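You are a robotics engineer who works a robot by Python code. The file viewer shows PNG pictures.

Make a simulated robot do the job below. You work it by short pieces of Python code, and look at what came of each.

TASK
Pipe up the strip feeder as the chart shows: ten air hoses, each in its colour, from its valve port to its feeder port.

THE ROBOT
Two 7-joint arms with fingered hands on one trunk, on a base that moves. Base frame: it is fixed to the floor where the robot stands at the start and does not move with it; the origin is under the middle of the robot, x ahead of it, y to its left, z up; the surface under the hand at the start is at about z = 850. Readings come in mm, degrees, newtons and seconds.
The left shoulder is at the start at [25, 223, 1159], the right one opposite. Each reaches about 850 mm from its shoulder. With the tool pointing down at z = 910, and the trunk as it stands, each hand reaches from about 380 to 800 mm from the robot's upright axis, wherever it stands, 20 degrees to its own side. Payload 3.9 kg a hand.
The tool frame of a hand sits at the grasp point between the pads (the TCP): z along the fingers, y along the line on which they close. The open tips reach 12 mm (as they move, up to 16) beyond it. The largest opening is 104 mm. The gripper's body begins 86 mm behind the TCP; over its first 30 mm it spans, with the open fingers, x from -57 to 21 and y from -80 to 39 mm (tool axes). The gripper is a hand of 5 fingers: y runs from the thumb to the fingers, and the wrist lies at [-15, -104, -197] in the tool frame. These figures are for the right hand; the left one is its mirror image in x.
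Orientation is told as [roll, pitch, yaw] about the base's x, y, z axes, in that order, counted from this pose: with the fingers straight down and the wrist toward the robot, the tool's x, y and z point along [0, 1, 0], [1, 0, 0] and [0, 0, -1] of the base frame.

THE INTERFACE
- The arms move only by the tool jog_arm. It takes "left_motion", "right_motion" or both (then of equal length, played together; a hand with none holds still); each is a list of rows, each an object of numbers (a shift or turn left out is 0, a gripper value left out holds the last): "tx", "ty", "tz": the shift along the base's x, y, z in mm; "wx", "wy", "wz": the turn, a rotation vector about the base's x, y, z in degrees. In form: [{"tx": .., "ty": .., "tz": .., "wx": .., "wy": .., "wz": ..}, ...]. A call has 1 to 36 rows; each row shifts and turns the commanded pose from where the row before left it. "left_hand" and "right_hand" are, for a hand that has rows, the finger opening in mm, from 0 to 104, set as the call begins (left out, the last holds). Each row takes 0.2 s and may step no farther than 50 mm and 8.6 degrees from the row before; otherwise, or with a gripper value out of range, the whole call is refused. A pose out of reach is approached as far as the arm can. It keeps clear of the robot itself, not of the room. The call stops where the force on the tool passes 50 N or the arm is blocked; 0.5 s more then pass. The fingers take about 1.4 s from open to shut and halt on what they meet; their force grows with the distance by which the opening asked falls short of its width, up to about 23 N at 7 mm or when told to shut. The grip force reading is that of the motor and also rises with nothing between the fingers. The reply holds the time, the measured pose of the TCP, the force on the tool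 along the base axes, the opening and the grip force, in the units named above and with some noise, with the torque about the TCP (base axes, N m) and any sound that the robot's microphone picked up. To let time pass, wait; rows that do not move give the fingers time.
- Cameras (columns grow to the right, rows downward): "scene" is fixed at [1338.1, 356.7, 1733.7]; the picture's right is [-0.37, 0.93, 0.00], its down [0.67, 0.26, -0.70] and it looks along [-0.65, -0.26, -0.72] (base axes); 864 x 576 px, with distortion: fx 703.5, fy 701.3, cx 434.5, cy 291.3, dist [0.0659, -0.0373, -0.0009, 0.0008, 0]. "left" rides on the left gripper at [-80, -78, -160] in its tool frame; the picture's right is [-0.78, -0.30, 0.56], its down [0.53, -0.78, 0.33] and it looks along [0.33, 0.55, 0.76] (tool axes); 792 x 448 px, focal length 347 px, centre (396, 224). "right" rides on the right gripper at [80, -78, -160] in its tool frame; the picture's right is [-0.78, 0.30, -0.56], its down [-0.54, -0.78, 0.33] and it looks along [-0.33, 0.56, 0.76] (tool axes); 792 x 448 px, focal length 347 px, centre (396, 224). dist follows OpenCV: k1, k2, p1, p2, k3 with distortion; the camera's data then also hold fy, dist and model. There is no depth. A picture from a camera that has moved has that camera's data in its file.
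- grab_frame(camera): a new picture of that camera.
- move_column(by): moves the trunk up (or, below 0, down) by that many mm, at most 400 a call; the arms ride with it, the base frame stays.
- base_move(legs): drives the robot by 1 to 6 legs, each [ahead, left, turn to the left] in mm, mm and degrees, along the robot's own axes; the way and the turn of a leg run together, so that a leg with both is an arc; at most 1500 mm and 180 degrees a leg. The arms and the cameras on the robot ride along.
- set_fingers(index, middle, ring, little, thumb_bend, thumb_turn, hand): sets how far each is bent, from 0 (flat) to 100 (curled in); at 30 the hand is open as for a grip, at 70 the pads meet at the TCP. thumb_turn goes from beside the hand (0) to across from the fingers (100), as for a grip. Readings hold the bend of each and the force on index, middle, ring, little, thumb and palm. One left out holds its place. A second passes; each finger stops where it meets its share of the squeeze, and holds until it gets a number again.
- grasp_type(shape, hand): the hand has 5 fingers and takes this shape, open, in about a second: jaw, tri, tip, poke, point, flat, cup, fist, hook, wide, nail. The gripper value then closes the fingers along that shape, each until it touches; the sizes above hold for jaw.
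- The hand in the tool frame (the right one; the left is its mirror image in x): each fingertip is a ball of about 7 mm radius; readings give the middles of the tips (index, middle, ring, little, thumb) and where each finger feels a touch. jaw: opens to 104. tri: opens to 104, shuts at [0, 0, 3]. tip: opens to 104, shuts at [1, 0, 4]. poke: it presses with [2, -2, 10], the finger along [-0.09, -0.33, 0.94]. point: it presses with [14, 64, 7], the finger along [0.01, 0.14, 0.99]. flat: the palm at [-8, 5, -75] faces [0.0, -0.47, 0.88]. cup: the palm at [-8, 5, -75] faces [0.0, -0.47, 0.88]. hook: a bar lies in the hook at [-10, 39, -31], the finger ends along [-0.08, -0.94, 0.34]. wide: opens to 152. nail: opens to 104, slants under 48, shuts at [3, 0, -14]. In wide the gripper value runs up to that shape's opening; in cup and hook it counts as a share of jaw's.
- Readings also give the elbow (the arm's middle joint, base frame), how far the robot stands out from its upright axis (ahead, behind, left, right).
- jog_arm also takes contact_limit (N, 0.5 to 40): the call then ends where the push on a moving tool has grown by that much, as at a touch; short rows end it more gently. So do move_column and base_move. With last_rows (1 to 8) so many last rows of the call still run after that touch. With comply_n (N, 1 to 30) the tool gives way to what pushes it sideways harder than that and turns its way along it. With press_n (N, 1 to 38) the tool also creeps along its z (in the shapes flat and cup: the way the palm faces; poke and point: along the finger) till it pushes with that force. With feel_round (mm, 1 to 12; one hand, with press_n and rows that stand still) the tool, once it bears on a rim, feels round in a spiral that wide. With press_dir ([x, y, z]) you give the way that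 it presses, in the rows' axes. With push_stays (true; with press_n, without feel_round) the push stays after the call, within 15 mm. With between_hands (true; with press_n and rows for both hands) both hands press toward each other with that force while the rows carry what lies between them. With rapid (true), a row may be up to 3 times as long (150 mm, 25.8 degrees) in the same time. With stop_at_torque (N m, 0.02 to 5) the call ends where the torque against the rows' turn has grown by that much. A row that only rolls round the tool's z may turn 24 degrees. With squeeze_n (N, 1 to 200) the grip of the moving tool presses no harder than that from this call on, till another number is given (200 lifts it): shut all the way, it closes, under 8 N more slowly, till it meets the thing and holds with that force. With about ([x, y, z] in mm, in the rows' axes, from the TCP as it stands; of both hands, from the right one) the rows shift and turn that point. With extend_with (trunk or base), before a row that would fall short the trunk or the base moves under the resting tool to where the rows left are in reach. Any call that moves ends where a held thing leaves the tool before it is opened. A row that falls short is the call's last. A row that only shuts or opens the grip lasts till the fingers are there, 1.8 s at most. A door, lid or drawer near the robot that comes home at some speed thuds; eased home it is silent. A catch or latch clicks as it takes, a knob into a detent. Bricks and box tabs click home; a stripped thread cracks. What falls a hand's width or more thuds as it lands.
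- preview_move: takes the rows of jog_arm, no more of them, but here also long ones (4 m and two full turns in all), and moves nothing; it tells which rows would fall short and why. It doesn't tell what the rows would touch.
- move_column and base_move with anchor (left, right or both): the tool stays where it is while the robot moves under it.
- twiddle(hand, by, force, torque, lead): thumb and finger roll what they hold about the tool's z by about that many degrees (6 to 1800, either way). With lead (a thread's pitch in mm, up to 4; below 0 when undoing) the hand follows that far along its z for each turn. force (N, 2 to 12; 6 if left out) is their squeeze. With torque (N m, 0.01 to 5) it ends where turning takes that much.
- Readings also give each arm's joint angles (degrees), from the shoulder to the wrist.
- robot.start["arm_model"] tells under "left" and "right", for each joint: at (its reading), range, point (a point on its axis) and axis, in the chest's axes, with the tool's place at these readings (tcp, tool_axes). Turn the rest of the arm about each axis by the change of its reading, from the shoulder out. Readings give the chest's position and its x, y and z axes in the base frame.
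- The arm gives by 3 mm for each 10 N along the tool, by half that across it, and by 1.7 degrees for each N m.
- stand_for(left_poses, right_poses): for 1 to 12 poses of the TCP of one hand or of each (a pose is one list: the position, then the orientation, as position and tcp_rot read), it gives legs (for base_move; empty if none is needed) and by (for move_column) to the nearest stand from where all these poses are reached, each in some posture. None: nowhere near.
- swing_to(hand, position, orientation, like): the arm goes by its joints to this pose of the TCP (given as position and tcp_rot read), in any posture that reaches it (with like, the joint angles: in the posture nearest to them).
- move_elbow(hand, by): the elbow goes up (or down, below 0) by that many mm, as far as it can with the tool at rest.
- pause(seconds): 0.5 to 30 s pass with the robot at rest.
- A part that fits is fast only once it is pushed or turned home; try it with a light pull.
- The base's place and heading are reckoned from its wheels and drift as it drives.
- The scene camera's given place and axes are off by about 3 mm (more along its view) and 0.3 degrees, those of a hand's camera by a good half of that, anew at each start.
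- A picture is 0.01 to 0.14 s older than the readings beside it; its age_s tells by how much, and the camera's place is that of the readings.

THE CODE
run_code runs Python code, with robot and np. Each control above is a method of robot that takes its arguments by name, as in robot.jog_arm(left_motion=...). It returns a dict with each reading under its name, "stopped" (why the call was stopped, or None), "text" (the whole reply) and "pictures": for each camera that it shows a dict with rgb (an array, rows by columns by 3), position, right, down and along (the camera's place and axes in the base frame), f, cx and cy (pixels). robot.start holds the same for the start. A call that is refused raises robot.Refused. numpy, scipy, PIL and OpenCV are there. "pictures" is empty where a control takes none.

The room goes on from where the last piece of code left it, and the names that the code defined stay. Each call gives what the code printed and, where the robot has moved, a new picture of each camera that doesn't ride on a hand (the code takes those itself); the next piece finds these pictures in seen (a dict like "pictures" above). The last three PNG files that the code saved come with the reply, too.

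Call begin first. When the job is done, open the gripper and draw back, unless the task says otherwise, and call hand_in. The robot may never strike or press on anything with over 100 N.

Request:
begin()

```text
The code runs in /workdir/runs/start0.
clock: 0.0
left_position: [429.6, 272.1, 1115.1]
left_tcp_rot: [-0.1, 0.0, 0.0]
left_force: [-0.4, -0.2, 0.1]
left_torque: [0.01, 0.0, -0.01]
left_gripper_width: 103.5
left_gripper_force: 0.0
left_shape: jaw
left_bend: [30.0, 30.0, 30.0, 30.0, 30.0, 97.0]
left_finger forces: [0.0, 0.1, 0.0, 0.0, 0.0, 0.0]
left_fingertips: [[-6.2, 57.8, 3.0], [10.9, 58.8, 4.2], [27.7, 59.4, -0.3], [42.8, 56.5, -19.3], [0.6, -58.9, 1.9]]
left_joint angles: [90.7, 64.0, -55.0, 121.7, 75.7, -97.4, 51.7]
left_elbow: [182.8, 506.5, 1164.7]
right_position: [458.5, -116.5, 1113.9]
right_tcp_rot: [0.0, 0.1, -0.1]
right_force: [0.7, 0.6, 0.5]
right_torque: [0.02, 0.0, 0.02]
right_gripper_width: 103.7
right_gripper_force: 0.1
right_shape: jaw
right_bend: [30.0, 30.0, 30.0, 30.0, 30.0, 97.0]
right_finger forces: [0.0, 0.1, 0.0, 0.0, 0.1, 0.0]
right_fingertips: [[5.6, 58.0, 3.7], [-11.1, 59.1, 3.9], [-28.2, 60.4, 0.1], [-43.0, 57.5, -19.2], [0.3, -59.5, 1.5]]
right_joint angles: [113.2, 40.0, -84.3, 114.9, -103.7, 90.7, -105.7]
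right_elbow: [269.2, -418.8, 1253.9]
trunk travel left (down, up): [-275.0, 116.0]
robot x, y, heading: [1.4, -0.9, 0.2]
stands out: [534.0, 381.0, 587.0, 483.0]
chest position: [-14.2, 0.9, 1159.2]
chest axes: [[0.9987, 0.0, -0.0513], [0.0, 1.0, -0.0007], [0.0513, 0.0007, 0.9987]]
at 0 s; pictures: scene
```

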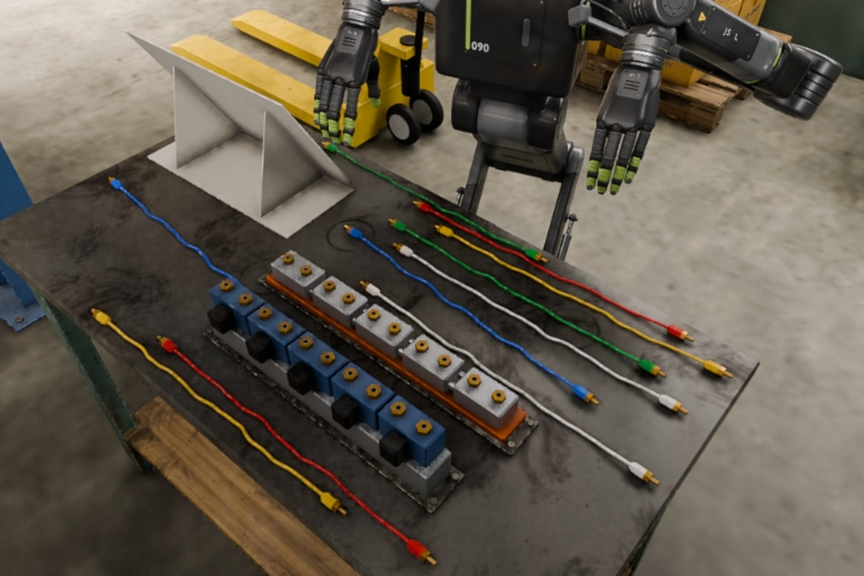

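```python
from PIL import Image
import cv2, json
print(robot.start.keys())
print(robot.start['arm_model'])
def save(p,name,scale=1):
    im=Image.fromarray(p['rgb'] if isinstance(p,dict) else p)
    if scale!=1: im=im.resize((int(im.width*scale),int(im.height*scale)),Image.LANCZOS)
    im.save(name)
r=robot.grab_frame(camera='left'); pl=r['pictures']['left']; save(pl,'l.png',1.5)
print({k:v for k,v in pl.items() if k!='rgb'})
r=robot.grab_frame(camera='right'); pr=r['pictures']['right']; save(pr,'r.png',1.5)
print({k:v for k,v in pr.items() if k!='rgb'})
print(r['text'])
ps=robot.start['pictures']['scene']; save(ps,'s.png',2)
print({k:v for k,v in ps.items() if k!='rgb'})
```

```text
dict_keys(['stopped', 'text', 'clock', 'left_position', 'left_tcp_rot', 'left_force', 'left_torque', 'left_gripper_width', 'left_gripper_force', 'left_shape', 'left_bend', 'left_finger forces', 'left_fingertips', 'left_joint angles', 'left_elbow', 'right_position', 'right_tcp_rot', 'right_force', 'right_torque', 'right_gripper_width', 'right_gripper_force', 'right_shape', 'right_bend', 'right_finger forces', 'right_fingertips', 'right_joint angles', 'right_elbow', 'trunk travel left (down, up)', 'robot x, y, heading', 'stands out', 'chest position', 'chest axes', 'pictures', 'arm_model'])
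{'left': {'at': [90.73, 64.01, -54.98, 121.69, 75.66, -97.35, 51.72], 'range': [[-66.0, 170.0], [-23.0, 147.0], [-147.0, 147.0], [2.0, 144.0], [-164.0, 164.0], [-115.0, 115.0], [-172.0, 172.0]], 'point': [[38.8, 152.7, 0.7], [38.8, 222.2, 0.7], [81.9, 310.6, 1.4], [196.9, 509.5, 14.6], [249.7, 445.8, 68.6], [329.8, 285.8, 170.0], [365.1, 285.8, 127.8]], 'axis': [[0.0, -1.0, -0.0007], [-0.0137, -0.0007, 0.9999], [-0.4382, -0.8989, -0.0067], [0.527, -0.2509, -0.812], [-0.3894, 0.7779, -0.4932], [-0.6014, -0.6203, -0.5036], [-0.6421, 0.0001, 0.7666]], 'slides': [False, False, False, False, False, False, False], 'tcp': [444.2, 270.7, -21.6], 'tool_axes': [[-0.0006, 1.0, -0.0006], [0.9987, 0.0007, 0.0514], [0.0514, -0.0006, -0.9987]]}, 'right': {'at': [113.17, 39.99, -84.31, 114.95, -103.7, 90.71, -105.69], 'range': [[-66.0, 170.0], [-23.0, 147.0], [-147.0, 147.0], [2.0, 144.0], [-164.0, 164.0], [-115.0, 115.0], [-172.0, 172.0]], 'point': [[38.8, -154.3, 0.5], [38.8, -223.9, 0.4], [108.0, -287.0, 30.1], [280.5, -419.2, 106.1], [317.3, -331.3, 132.3], [358.5, -133.5, 170.3], [393.8, -133.4, 128.1]], 'axis': [[0.0, -1.0, -0.0007], [0.3943, 0.0007, -0.919], [0.7041, -0.6428, 0.3017], [-0.4509, -0.0766, 0.8893], [0.2004, 0.9622, 0.1845], [-0.7383, 0.2721, -0.6172], [0.6415, 0.0006, -0.7671]], 'slides': [False, False, False, False, False, False, False], 'tcp': [472.8, -118.3, -21.4], 'tool_axes': [[0.0009, 1.0, 0.0015], [0.9987, -0.001, 0.0507], [0.0507, 0.0015, -0.9987]]}}
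{'position': array([ 351.9,  192.8, 1274.4]), 'right': array([-0.2982, -0.7766, -0.5549]), 'down': array([-0.7773,  0.5349, -0.3311]), 'along': array([ 0.554 ,  0.3326, -0.7632]), 'f': 347.2, 'cx': 396.0, 'cy': 224.0, 'age_s': 0.087}
{'position': array([ 379.4,  -37.7, 1274.3]), 'right': array([ 0.2946, -0.7773,  0.556 ]), 'down': array([-0.7786, -0.5325, -0.332 ]), 'along': array([ 0.5541, -0.3351, -0.762 ]), 'f': 347.2, 'cx': 396.0, 'cy': 224.0, 'age_s': 0.072}
taken
{'position': array([1338.1,  356.7, 1733.7]), 'right': array([-0.3669,  0.9303,  0.    ]), 'down': array([ 0.6663,  0.2628, -0.6979]), 'along': array([-0.6492, -0.256 , -0.7162]), 'f': 703.5, 'cx': 434.5, 'cy': 291.3, 'fy': 701.3, 'dist': array([ 0.0659, -0.0373, -0.0009,  0.0008,  0.    ]), 'model': 'radial', 'age_s': 0.088}
at 0 s; pictures: l.png, r.png, s.png
```

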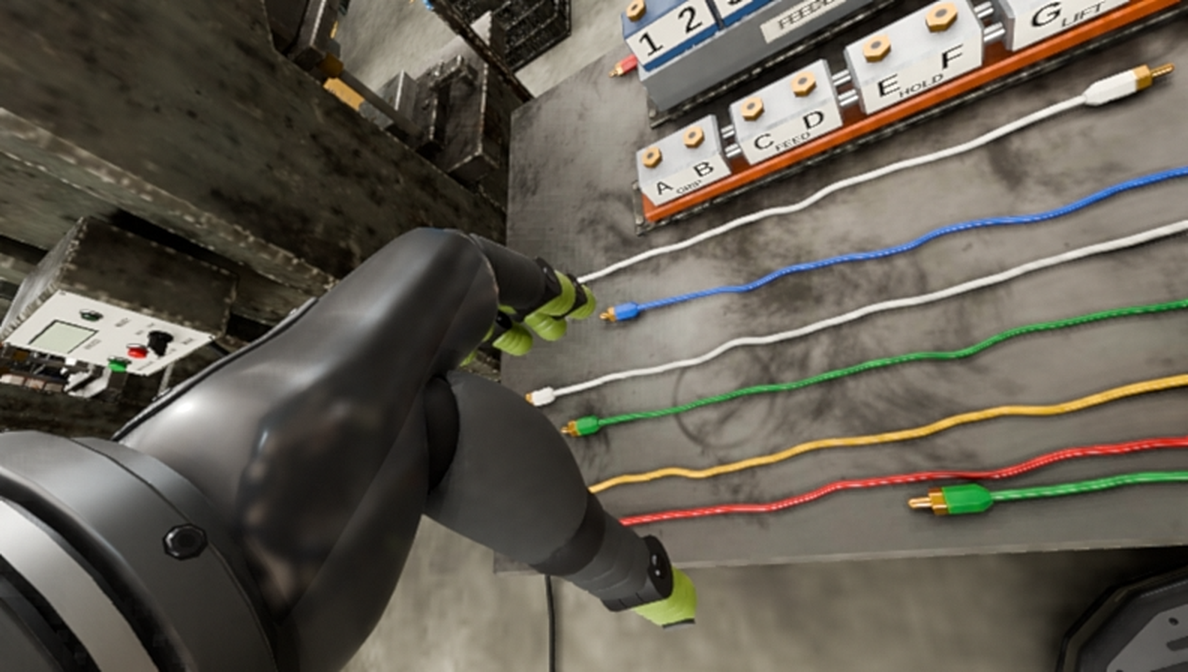

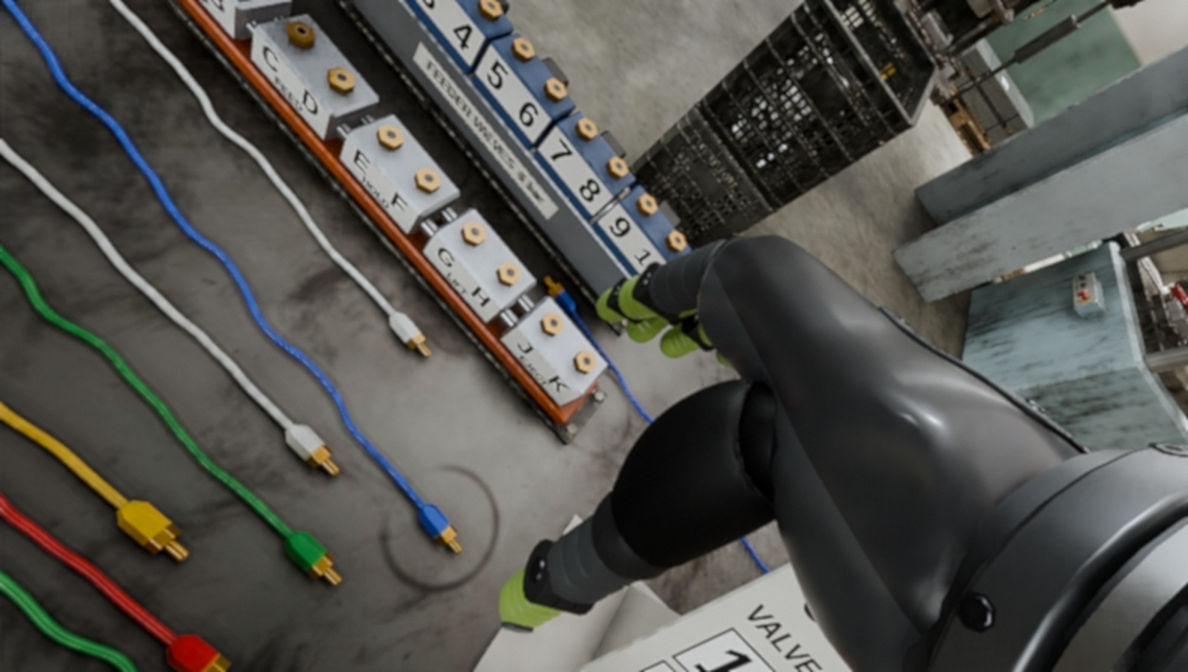

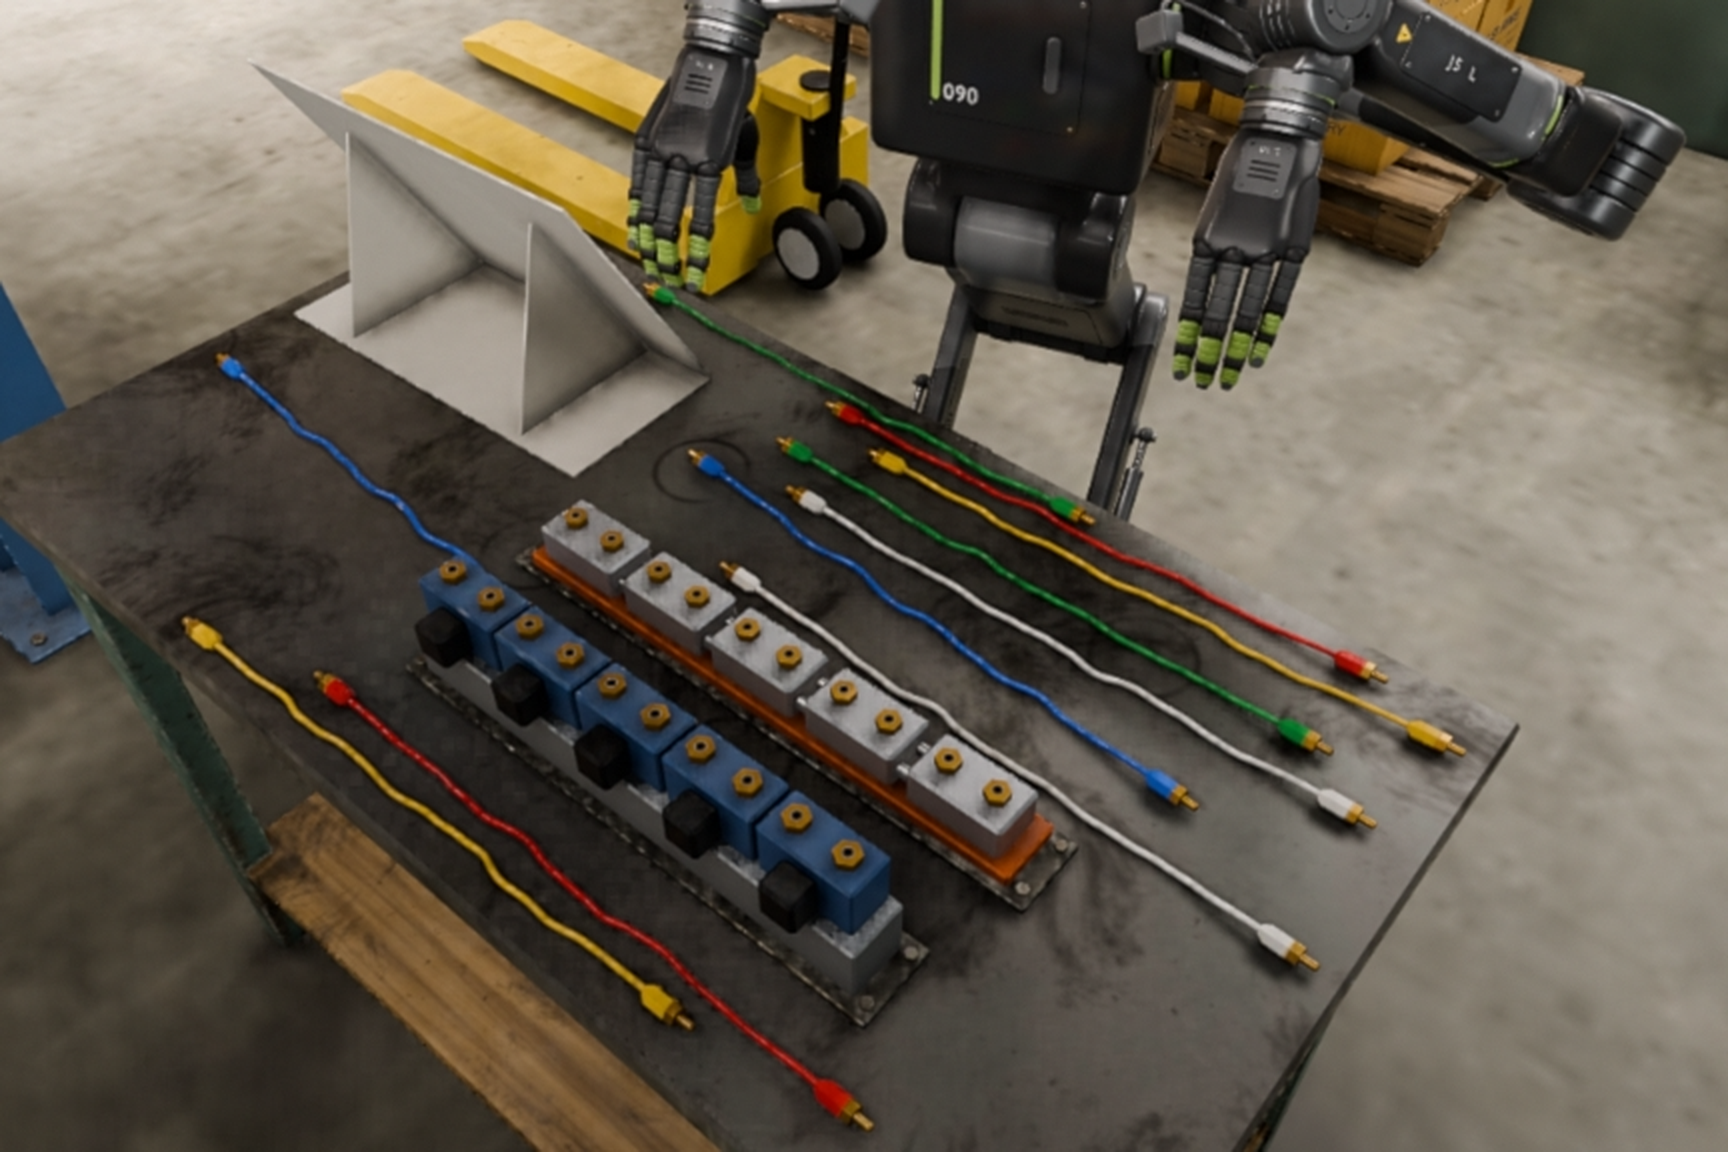

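```python
from scipy.spatial.transform import Rotation as Rot
R0=np.array([[0,1,0],[1,0,0],[0,0,-1]],float).T
def rpy2R(rpy): return Rot.from_euler('xyz',rpy,degrees=True).as_matrix()@R0
def R2rpy(R): return Rot.from_matrix(R@R0.T).as_euler('xyz',degrees=True)
def camK(p): return np.array([[p['f'],0,p['cx']],[0,p.get('fy',p['f']),p['cy']],[0,0,1]])
def camR(p): return np.array([p['right'],p['down'],p['along']]).T
def ray(p,u,v):
    d=p.get('dist',np.zeros(5))
    x=cv2.undistortPoints(np.array([[[u,v]]],float),camK(p),np.array(d,float))[0,0]
    w=camR(p)@np.array([x[0],x[1],1]); return np.array(p['position'],float),w/np.linalg.norm(w)
def onz(p,u,v,z):
    o,w=ray(p,u,v); return o+w*(z-o[2])/w[2]
def proj(p,X):
    X=np.atleast_2d(np.array(X,float)); Xc=(X-p['position'])@camR(p)
    uv,_=cv2.projectPoints(Xc,np.zeros(3),np.zeros(3),camK(p),np.array(p.get('dist',np.zeros(5)),float))
    return uv[:,0,:]
def tri(obs):
    A=np.zeros((3,3));b=np.zeros(3);rs=[]
    for p,u,v in obs:
        o,w=ray(p,u,v);M=np.eye(3)-np.outer(w,w);A+=M;b+=M@o;rs.append((o,M))
    X=np.linalg.solve(A,b); return X,[float(np.linalg.norm(M@(X-o))) for o,M in rs]
np.set_printoptions(precision=1,suppress=True,linewidth=160)
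for n,(u,v) in dict(corner=(1518,724),cornerB=(1245,1145),ch1=(574,474),ch2=(708,379),ch3=(296,315),far=(0,470),far2=(720,1150),e=(640,265)).items(): print(n,onz(ps,u/2,v/2,850))
print('A',tri([(ps,997/2,791/2),(pl,651/1.5,156/1.5)]))
print('D',tri([(ps,843/2,690/2),(pl,803/1.5,83/1.5),(pr,342/1.5,79/1.5)]))
print('K',tri([(ps,576/2,516/2),(pr,586/1.5,361/1.5)]))
print('1',tri([(ps,847/2,852/2),(pl,636/1.5,9/1.5)]))
print('10',tri([(ps,452/2,569/2),(pr,678/1.5,240/1.5)]))
print('green tip',tri([(ps,1093/2,520/2),(pl,910/1.5,503/1.5)]))
print('white tip',tri([(ps,722/2,565/2),(pl,1172/1.5,67/1.5),(pr,428/1.5,354/1.5)]))
ends={'g1':[(645,288),(1093,520)],'r1':[(827,405),(1386,679)],'y1':[(870,453),(1464,751)],'g2':[(779,440),(1332,751)],'w1':[(787,489),(1375,825)],'b1':[(690,453),(1196,807)],'w2':[(722,565),(1318,967)],'b2':[(218,355)],'r2':[(316,674),(871,1128)],'y2':[(184,620),(691,1026)]}
for k,e in ends.items():
    P=[onz(ps,u/2,v/2,857) for u,v in e]; print(k,P,np.linalg.norm(P[0]-P[-1]))
```

```text
corner [494.9 574.4 850. ]
cornerB [909.  439.9 850. ]
ch1 [ 505.7 -271.4  850. ]
ch2 [ 327.1 -218.3  850. ]
ch3 [ 390.4 -671.6  850. ]
far [ 698.2 -766.9  850. ]
far2 [1033.3  136.3  850. ]
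e [ 168.5 -379.8  850. ]
A (array([754. , 224.4, 913.4]), [0.342910567523274, 0.3429105675233118])
D (array([708.3,  87.9, 914.1]), [0.6439503255084748, 1.3706653213460287, 1.2101660753823902])
K (array([ 613.4, -196.9,  914.8]), [0.1760314087718527, 0.17603140877166895])
1 (array([873.1, 158.6, 967.3]), [0.44019819957618855, 0.440198199576211])
10 (array([ 749.2, -217.1,  970.6]), [0.536819674163991, 0.5368196741640388])
green tip (array([394.8, 203.7, 857.1]), [0.4728482145035254, 0.4728482145035621])
white tip (array([569.3, -85.3, 856. ]), [0.5198738002604026, 1.3771050703498984, 1.3394824914970491])
g1 [array([ 215.4, -348. ,  857. ]), array([394.9, 203.2, 857. ])] 579.7257332297178
r1 [array([329.4, -85.8, 857. ]), array([491.8, 472.3, 857. ])] 581.2636573789126
y1 [array([381.8, -19.4, 857. ]), array([544.6, 536.6, 857. ])] 579.3782245940091
g2 [array([ 396.1, -108.1,  857. ]), array([581.9, 443.4, 857. ])] 581.9688988596854
w1 [array([458. , -72.3, 857. ]), array([639.8, 482.9, 857. ])] 584.2181072354198
b1 [array([ 445. , -179.2,  857. ]), array([672.7, 357.7, 857. ])] 583.1663715414707
w2 [array([570.7, -85. , 857. ]), array([772.6, 462.3, 857. ])] 583.3085031026575
b2 [array([ 485.2, -692. ,  857. ])] 0.0
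r2 [array([ 804.9, -336. ,  857. ]), array([988.8, 220.2, 857. ])] 585.8417978607864
y2 [array([ 795.2, -474.4,  857. ]), array([969.2,  84.5, 857. ])] 585.4075811487482
at 0 s; pictures: none, as the robot has not moved
```

```python
def onplane(p,u,v,P,n):
    o,w=ray(p,u,v); return o+w*((np.array(P)-o)@n)/(w@n)
e_row=np.array([873.1-749.2,158.6+217.1,0]);e_row/=np.linalg.norm(e_row); print(e_row*100, np.degrees(np.arctan2(e_row[0],e_row[1])))
print(onplane(ps,562/2,208/2,[505.7,-271.4,850],e_row), onplane(ps,250/2,62/2,[390.4,-671.6,850],e_row))
def crop(p,box,scale,name):
    im=Image.fromarray(p['rgb']).crop(box); im=im.resize((int(im.width*scale),int(im.height*scale)),Image.BICUBIC); im.save(name)
crop(pl,(590,300,690,360),10,'a.png')
crop(pr,(50,260,330,448),4,'b.png')
print(robot.preview_move(right_motion=[dict(tx=-200,ty=-330,tz=80)])['text'])
```

```text
[31.3 95.   0. ] 18.251749512747036
[ 467.1 -258.7 1113.7] [ 351.1 -658.6 1112.2]
every row is in reach
right fingertips at the last pose, as now bent (base frame): [[315.0, -442.0, 1192.0], [316.0, -459.0, 1191.0], [316.0, -476.0, 1195.0], [314.0, -491.0, 1214.0], [198.0, -447.0, 1193.0]]
at 0 s; pictures: scene, a.png, b.png
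```

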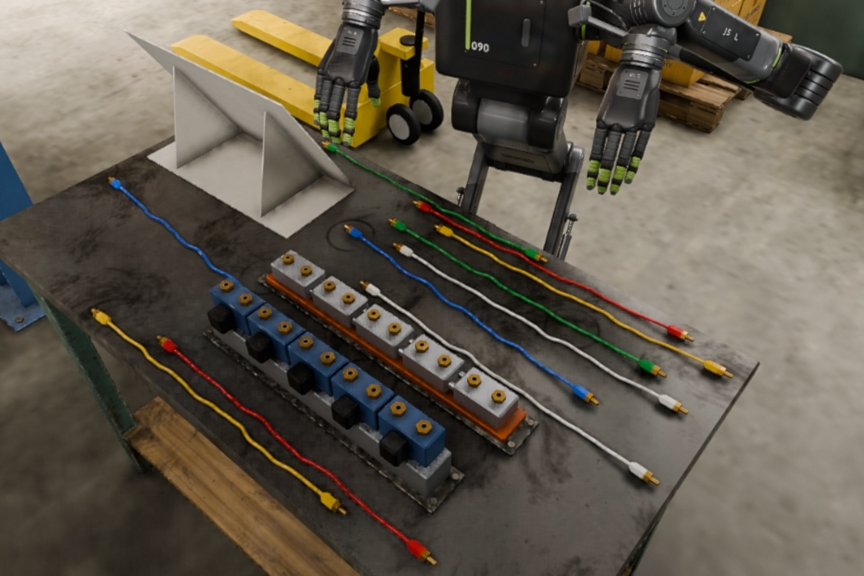

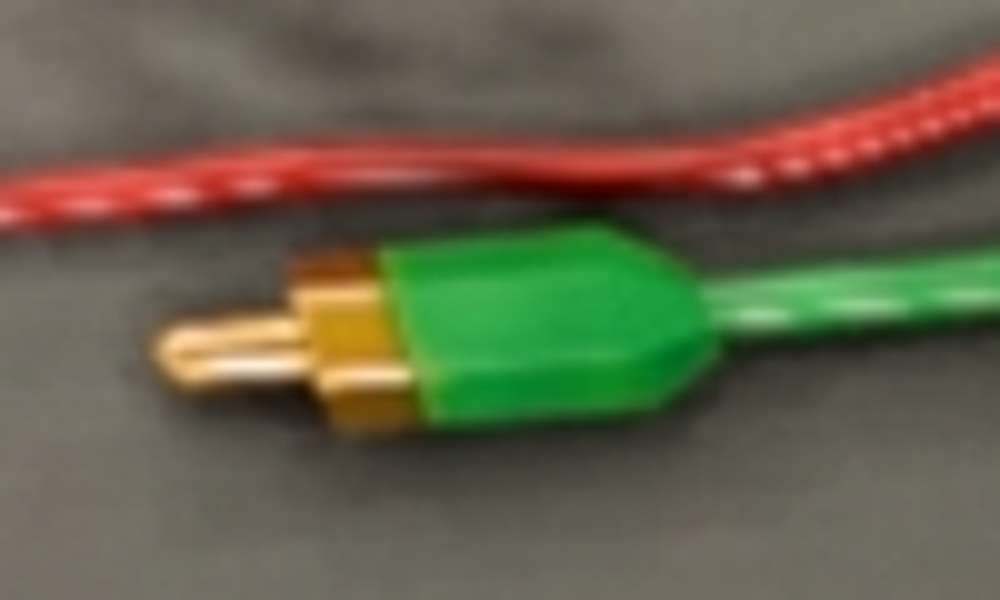

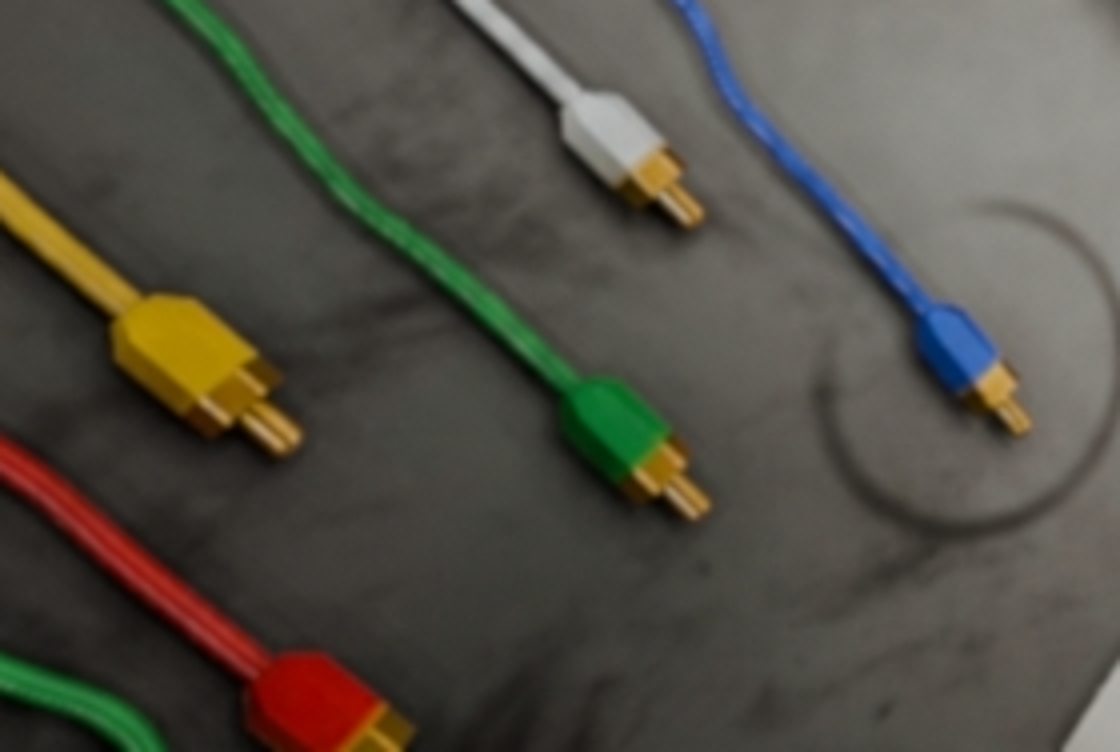

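```python
S={'r':robot.start}
def upd(r):
    if 'left_position' in r: S['r']=r
    return r
def pose(h):
    r=S['r']; return np.array(r[h+'_position'],float), rpy2R(r[h+'_tcp_rot'])
def mkrows(dp,rv,step=40,astep=7,n=None):
    dp=np.array(dp,float);rv=np.array(rv,float)
    if n is None: n=int(max(1,np.ceil(np.linalg.norm(dp)/step),np.ceil(np.linalg.norm(rv)/astep)))
    return [dict(tx=float(dp[0]/n),ty=float(dp[1]/n),tz=float(dp[2]/n),wx=float(rv[0]/n),wy=float(rv[1]/n),wz=float(rv[2]/n)) for _ in range(n)]
def jog(h,rows,grip=None,**kw):
    a={h+'_motion':rows}
    if grip is not None: a[h+'_hand']=grip
    r=upd(robot.jog_arm(**a,**kw))
    if r['stopped']: print('STOPPED:',r['stopped'])
    return r
def goto(h,P=None,R=None,step=40,astep=7,grip=None,**kw):
    p0,Rc=pose(h)
    dp=np.zeros(3) if P is None else np.array(P,float)-p0
    rv=np.zeros(3) if R is None else Rot.from_matrix(R@Rc.T).as_rotvec(degrees=True)
    rows=mkrows(dp,rv,step,astep)
    for i in range(0,len(rows),36):
        r=jog(h,rows[i:i+36],grip,**kw)
        if r['stopped']: break
    return r
def rel(h,dp,rv=(0,0,0),step=40,astep=7,grip=None,n=None,**kw):
    return jog(h,mkrows(dp,rv,step,astep,n),grip,**kw)
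def st(h):
    r=S['r']; print(h,'t',r['clock'],'pos',r[h+'_position'],'rot',r[h+'_tcp_rot'],'F',r[h+'_force'],'T',r[h+'_torque'],'w',r[h+'_gripper_width'],'gf',r[h+'_gripper_force'],'ff',r[h+'_finger forces'],'q',r[h+'_joint angles'])
def grab(c):
    r=robot.grab_frame(camera=c); return r['pictures'][c]
r=rel('right',(0,0,90))
r=goto('right',(258,-446,1200))
print(r['text']); print(r['pictures'].keys())
p=grab('right'); save(p,'a.png',2)
```

```text
clock: 4.5
left_position: [428.3, 270.7, 1115.7]
left_tcp_rot: [-0.1, 0.0, 0.0]
left_force: [0.5, 0.1, 0.1]
left_torque: [0.02, 0.0, 0.0]
left_gripper_width: 103.5
left_gripper_force: 0.0
left_shape: jaw
left_bend: [30.0, 30.0, 30.0, 30.0, 30.0, 97.0]
left_finger forces: [0.0, 0.0, 0.0, 0.0, 0.1, 0.0]
left_fingertips: [[-6.2, 57.8, 3.0], [10.9, 58.8, 4.2], [27.7, 59.4, -0.3], [42.8, 56.5, -19.3], [0.6, -58.9, 1.9]]
left_joint angles: [90.9, 63.9, -54.9, 121.6, 75.8, -97.5, 51.7]
left_elbow: [186.3, 512.1, 1164.5]
right_position: [257.9, -449.1, 1199.2]
right_tcp_rot: [0.0, 0.1, -0.1]
right_force: [-0.4, 0.1, 0.9]
right_torque: [0.02, 0.0, 0.03]
right_gripper_width: 103.9
right_gripper_force: 0.1
right_shape: jaw
right_bend: [30.0, 30.0, 30.0, 30.0, 30.0, 97.0]
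right_finger forces: [0.0, 0.0, 0.0, 0.0, 0.0, 0.1]
right_fingertips: [[5.6, 58.0, 3.7], [-11.1, 59.1, 3.9], [-28.2, 60.4, 0.1], [-43.0, 57.5, -19.2], [0.3, -59.5, 1.5]]
right_joint angles: [124.5, 97.6, -63.0, 117.3, -79.0, 108.9, -158.2]
right_elbow: [-4.3, -551.8, 1151.0]
right joints allow a turn about the tool's z of: [20.0, -10.0]
trunk travel left (down, up): [-275.0, 116.0]
robot x, y, heading: [1.4, -0.9, 0.2]
stands out: [504.0, 382.0, 585.0, 615.0]
chest position: [-15.1, -0.9, 1158.9]
chest axes: [[0.9987, 0.0, -0.0507], [0.0, 1.0, 0.0005], [0.0507, -0.0005, 0.9987]]
dict_keys([])
at 4 s; pictures: scene, a.png
```

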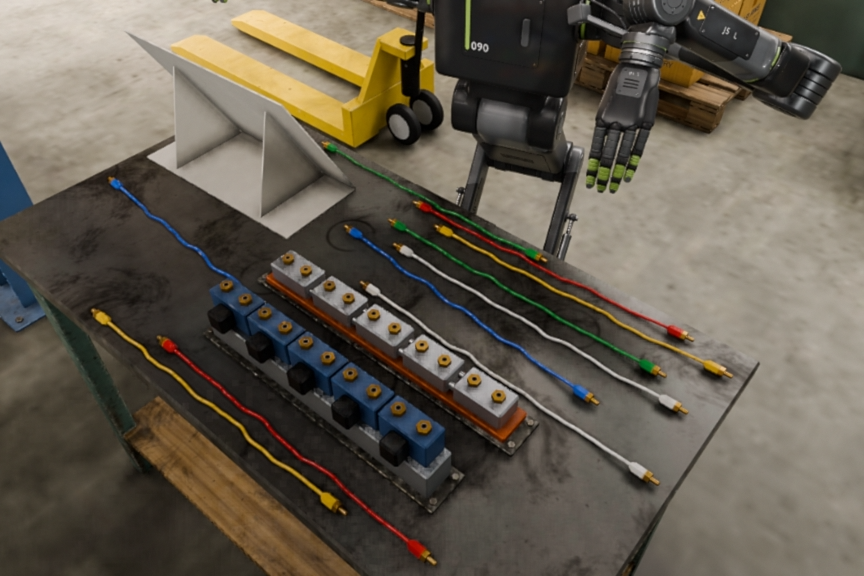

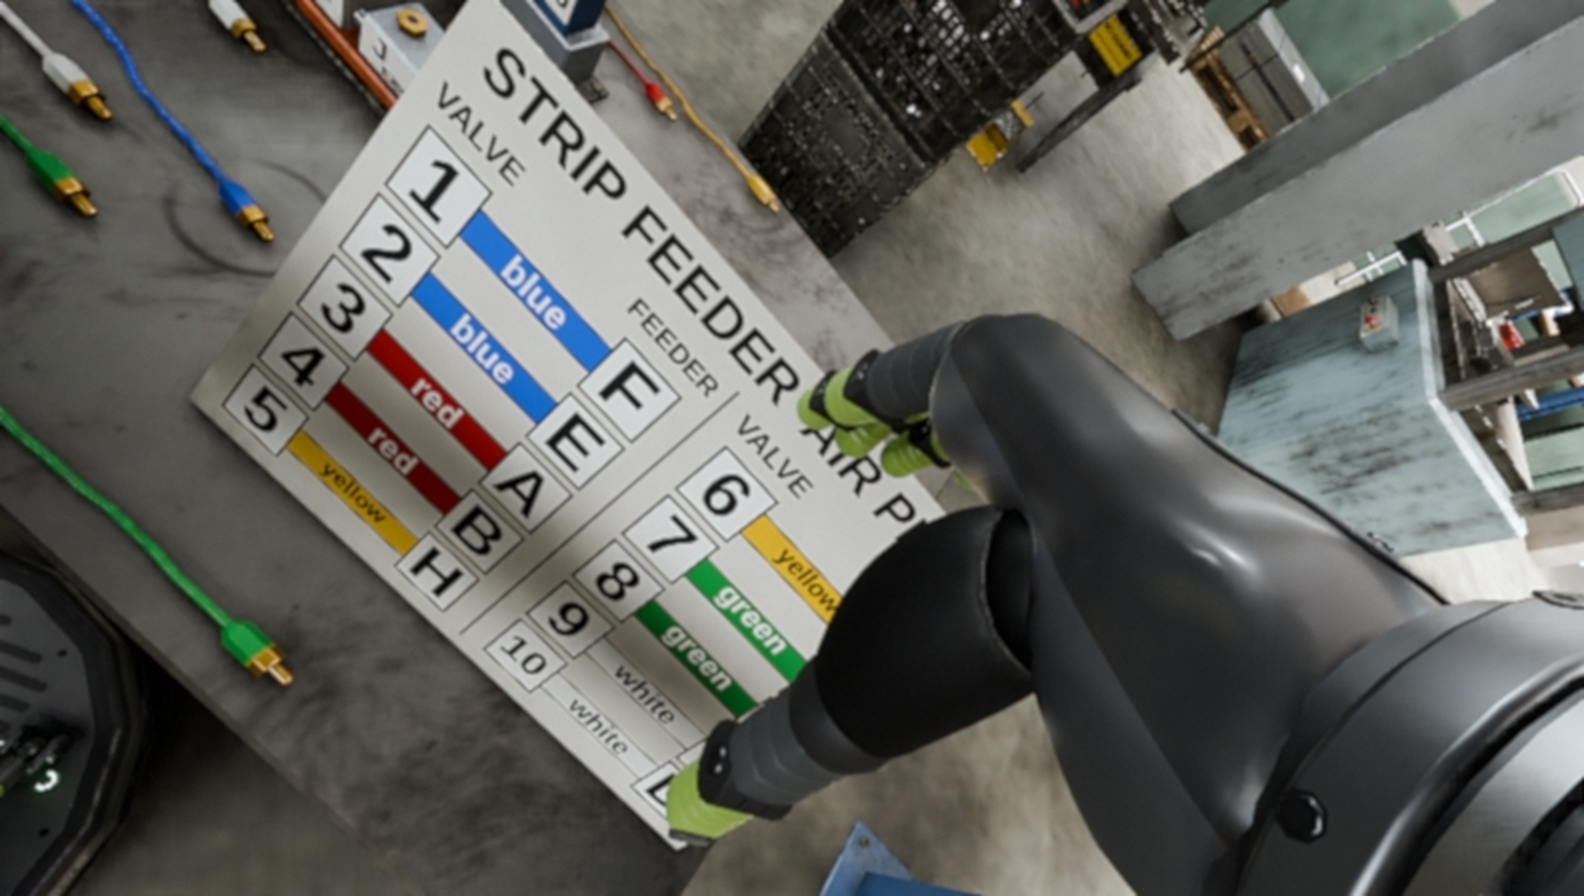

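```python
r=goto('right',(258,-640,1200))
st('right')
p=grab('right'); save(p,'a.png',2)
```

```text
right t 6.5 pos [257.8, -519.2, 1200.0] rot [0.0, 0.1, -0.1] F [-0.2, 0.2, 0.1] T [0.0, -0.01, -0.01] w 103.9 gf 0.1 ff [0.2, 0.0, 0.1, 0.1, 0.1, 0.1] q [131.0, 98.8, -69.0, 105.3, -84.2, 111.2, -172.5]
at 6 s; pictures: scene, a.png
```

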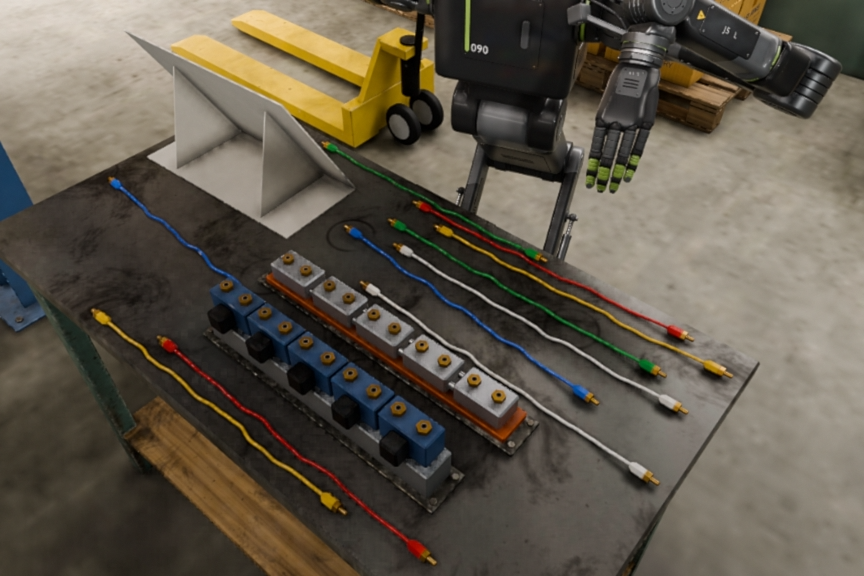

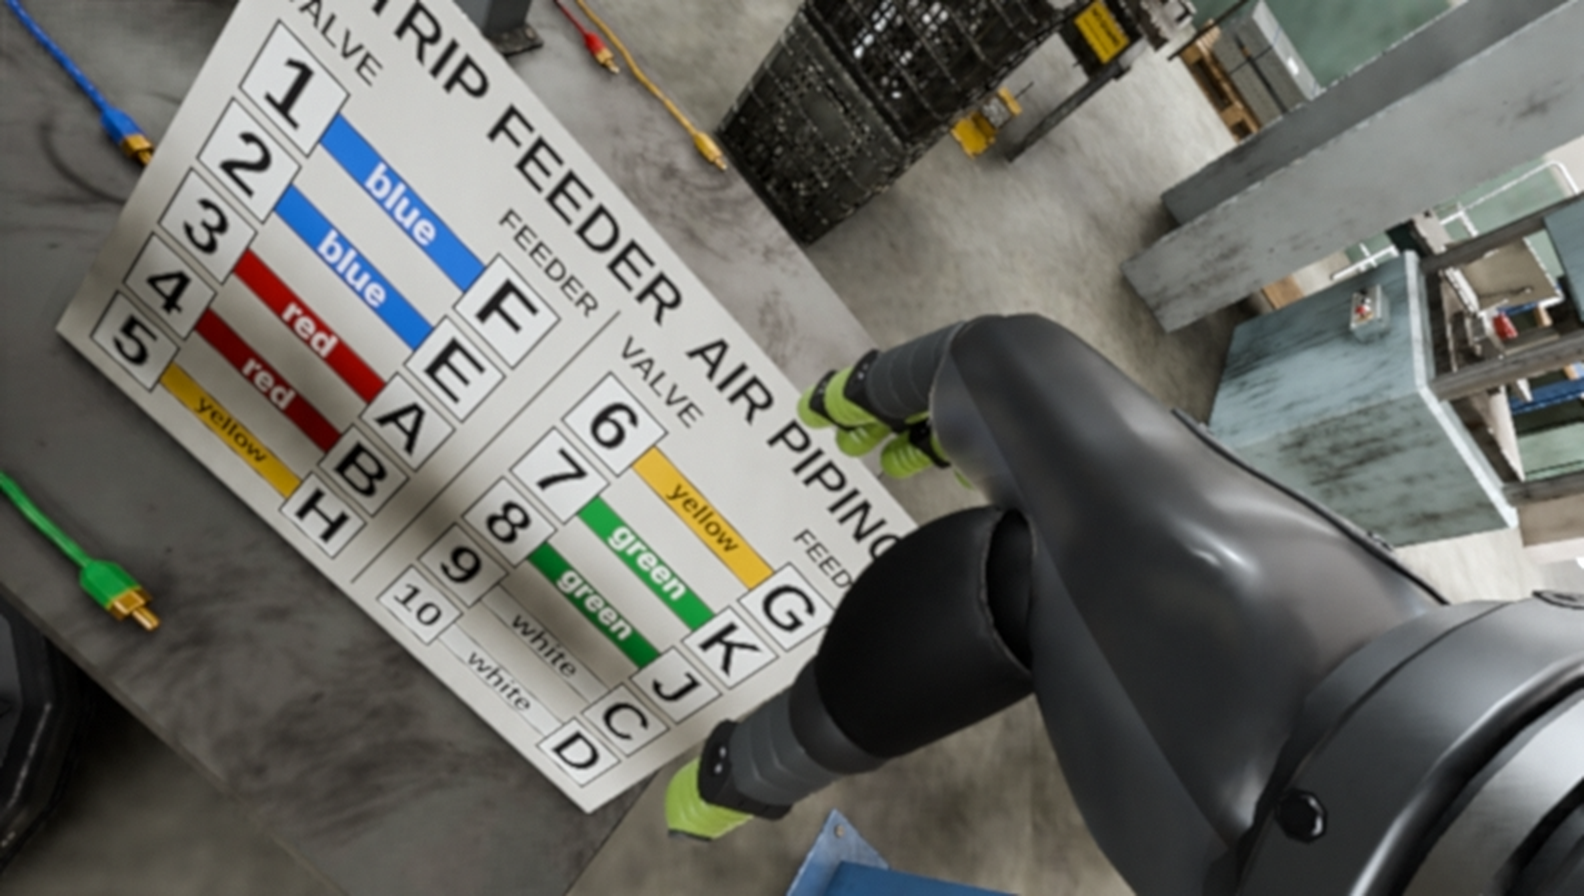

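```python
import datetime,time
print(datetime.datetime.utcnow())
r=goto('right',(258,-440,1200))
r=goto('right',(480,-130,1200))
for sh in ['tip','tri','nail']:
    r=upd(robot.grasp_type(shape=sh,hand='right'))
    print(sh,r['right_bend'],r['right_fingertips'],r['right_gripper_width'])
    for g in (36,16):
        r=jog('right',[{}],grip=g)
        print(g,r['right_bend'],r['right_fingertips'],r['right_gripper_width'])
    p=grab('right'); q=grab('scene')
    im=Image.new('RGB',(792+448,448)); im.paste(Image.fromarray(p['rgb']),(0,0)); 
    c=proj(q,r['right_position'])[0]
    im.paste(Image.fromarray(q['rgb']).crop((int(c[0])-60,max(0,int(c[1])-90),int(c[0])+60,max(0,int(c[1])-90)+120)).resize((448,448),Image.BICUBIC),(792,0)); im.save(sh+'.png')
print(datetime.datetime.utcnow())
```

```text
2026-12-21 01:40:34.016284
tip [31.0, 90.0, 93.0, 92.0, 33.0, 97.0] [[0.2, 58.3, 2.9], [-8.3, -3.6, -41.8], [-25.1, -7.1, -51.9], [-35.3, -9.6, -56.8], [0.3, -59.5, 1.5]] 99.0
36 [57.0, 93.0, 95.0, 96.0, 56.0, 100.0] [[0.1, 24.1, 4.4], [-9.1, -4.1, -46.9], [-25.6, -7.1, -54.5], [-35.8, -7.8, -61.4], [-0.1, -25.7, 2.9]] 35.0
16 [66.0, 93.0, 95.0, 97.0, 65.0, 100.0] [[0.9, 11.8, 4.5], [-9.6, -4.5, -48.4], [-25.1, -7.0, -56.1], [-35.8, -7.8, -61.4], [-0.1, -14.0, 3.2]] 13.7
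tri [30.0, 34.0, 95.0, 96.0, 34.0, 98.0] [[8.6, 58.4, 3.2], [-9.2, 54.7, 4.8], [-25.3, -6.8, -54.9], [-35.8, -7.8, -61.4], [0.1, -59.1, 1.7]] 95.3
36 [56.0, 57.0, 95.0, 96.0, 56.0, 100.0] [[9.3, 25.4, 3.9], [-8.8, 25.1, 3.4], [-24.9, -7.3, -55.6], [-36.6, -8.1, -61.8], [-0.3, -24.7, 3.7]] 35.4
16 [67.0, 67.0, 96.0, 97.0, 63.0, 100.0] [[8.1, 11.2, 2.7], [-9.4, 12.3, 2.8], [-24.9, -7.3, -55.6], [-35.3, -8.2, -63.4], [0.8, -12.1, 1.0]] 16.3
nail [31.0, 92.0, 95.0, 96.0, 33.0, 97.0] [[1.2, 57.9, 1.7], [-9.1, -3.2, -45.6], [-25.5, -7.3, -54.9], [-36.3, -8.5, -61.6], [-0.1, -59.6, 1.7]] 94.1
36 [68.0, 93.0, 95.0, 96.0, 45.0, 100.0] [[1.7, 24.5, -14.2], [-9.0, -4.0, -47.5], [-25.5, -7.3, -54.9], [-36.3, -8.5, -61.6], [1.4, -26.2, -15.2]] 36.9
16 [74.0, 94.0, 96.0, 97.0, 50.0, 100.0] [[2.4, 13.3, -13.3], [-9.3, -3.3, -48.3], [-25.5, -6.8, -55.9], [-36.8, -8.4, -62.5], [1.9, -15.4, -15.5]] 15.2
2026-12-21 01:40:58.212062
at 24 s; pictures: scene, tip.png, tri.png, nail.png
```

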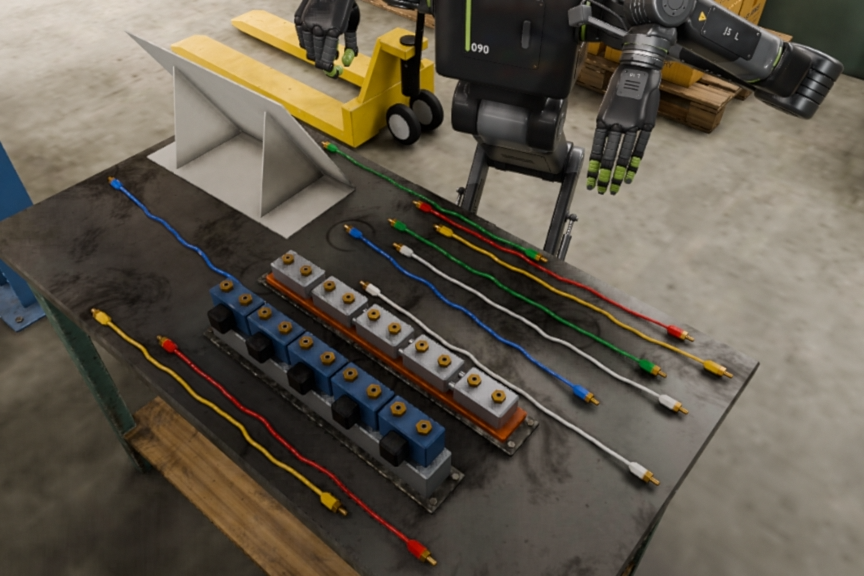

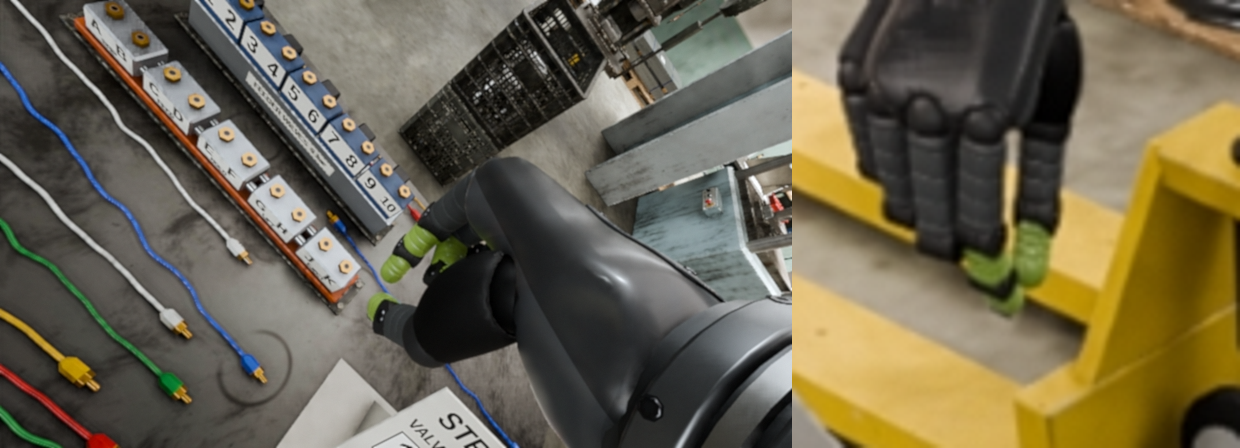

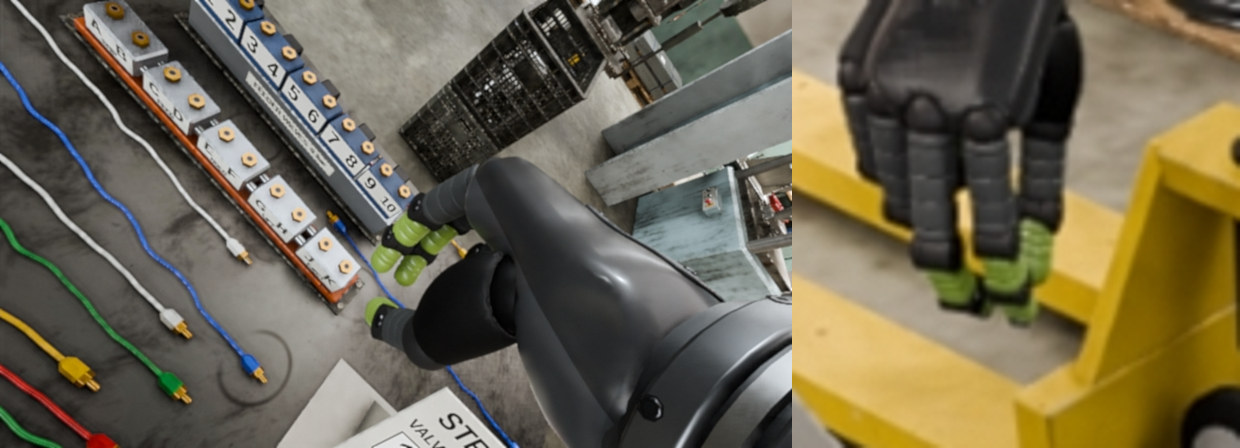

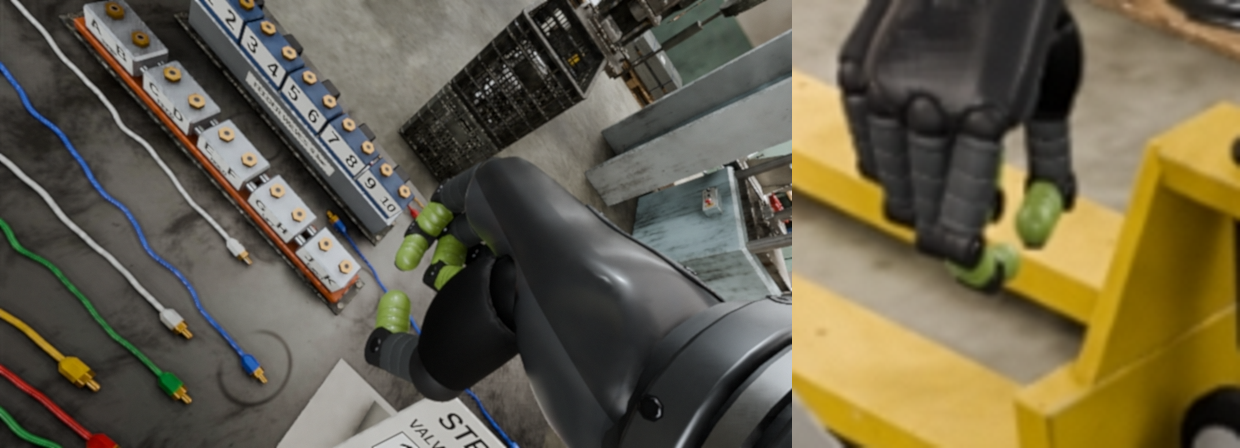

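```python
AM=robot.start['arm_model']
def fk_chest(h,q,full=False):
    m=AM[h]; R=np.eye(3); t=np.zeros(3); pts=[];axs=[]
    for i in range(7):
        a=np.array(m['axis'][i]);a=a/np.linalg.norm(a);c=np.array(m['point'][i])
        pts.append(R@c+t);axs.append(R@a)
        Ri=Rot.from_rotvec(a*np.radians(q[i]-m['at'][i])).as_matrix()
        t=R@(c-Ri@c)+t; R=R@Ri
    P=R@np.array(m['tcp'])+t; RR=R@np.array(m['tool_axes']).T
    return (P,RR,np.array(pts),np.array(axs)) if full else (P,RR)
def chest(r=None):
    r=r or S['r']; return np.array(r['chest position'],float),np.array(r['chest axes'],float).T
def fk(h,q,ch=None):
    c,C=ch or chest(); P,R=fk_chest(h,q); return c+C@P,C@R
for h in ('left','right'):
    P,R=fk(h,S['r'][h+'_joint angles']); print(P,R2rpy(R),S['r'][h+'_position'],S['r'][h+'_tcp_rot'])
print(onplane(ps,1040/2,310/2,[0,0,0],np.array([0,1,0])),onplane(ps,1020/2,165/2,[0,0,0],np.array([0,1,0])))
upd(robot.grasp_type(shape='tip',hand='right')); jog('right',[{}],grip=16)
upd(robot.grasp_type(shape='tip',hand='left')); jog('left',[{}],grip=16)
Rl=Rot.from_euler('x',-35,degrees=True).as_matrix()@Rot.from_euler('y',25,degrees=True).as_matrix()@R0
p0,Rc=pose('left')
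print(robot.preview_move(left_motion=mkrows(np.array([230,480,1050])-p0,Rot.from_matrix(Rl@Rc.T).as_rotvec(degrees=True)))['text'])
```

```text
[ 428.5  270.5 1115.9] [-0.1  0.1  0.1] [429.2, 272.7, 1115.1] [-0.2, 0.1, 0.0]
[ 480.1 -131.5 1202. ] [ 0.   0.2 -0.1] [482.0, -129.1, 1201.3] [0.0, 0.1, -0.1]
[-172.2    0.   666.7] [ -7.9   0.  958.4]
every row is in reach
left fingertips at the last pose, as now bent (base frame): [[240.0, 474.0, 1043.0], [245.0, 512.0, 1082.0], [246.0, 530.0, 1080.0], [248.0, 543.0, 1079.0], [213.0, 482.0, 1054.0]]
at 31 s; pictures: scene
```

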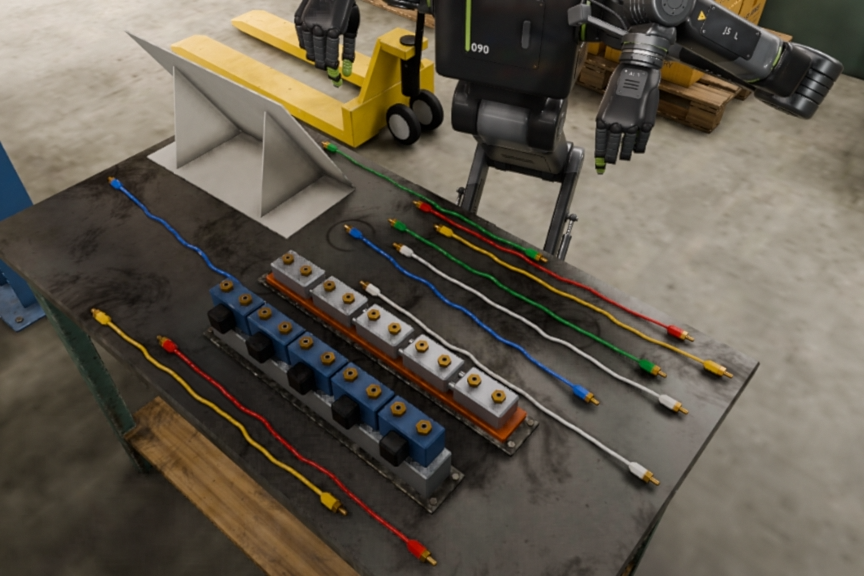

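```python
goto('left',(230,480,1050),Rl); st('left')
p=grab('left'); save(p,'a.png',1.6); pu=p
```

```text
left t 33.4 pos [227.2, 480.6, 1050.2] rot [-37.6, 20.1, -15.1] F [-0.1, 0.8, 0.0] T [0.0, 0.02, -0.01] w 15.1 gf 0.1 ff [0.0, 0.0, 0.0, 0.1, 0.0, 0.1] q [80.1, 111.3, -69.8, 97.6, 132.1, -91.1, -6.1]
at 33 s; pictures: scene, a.png
```

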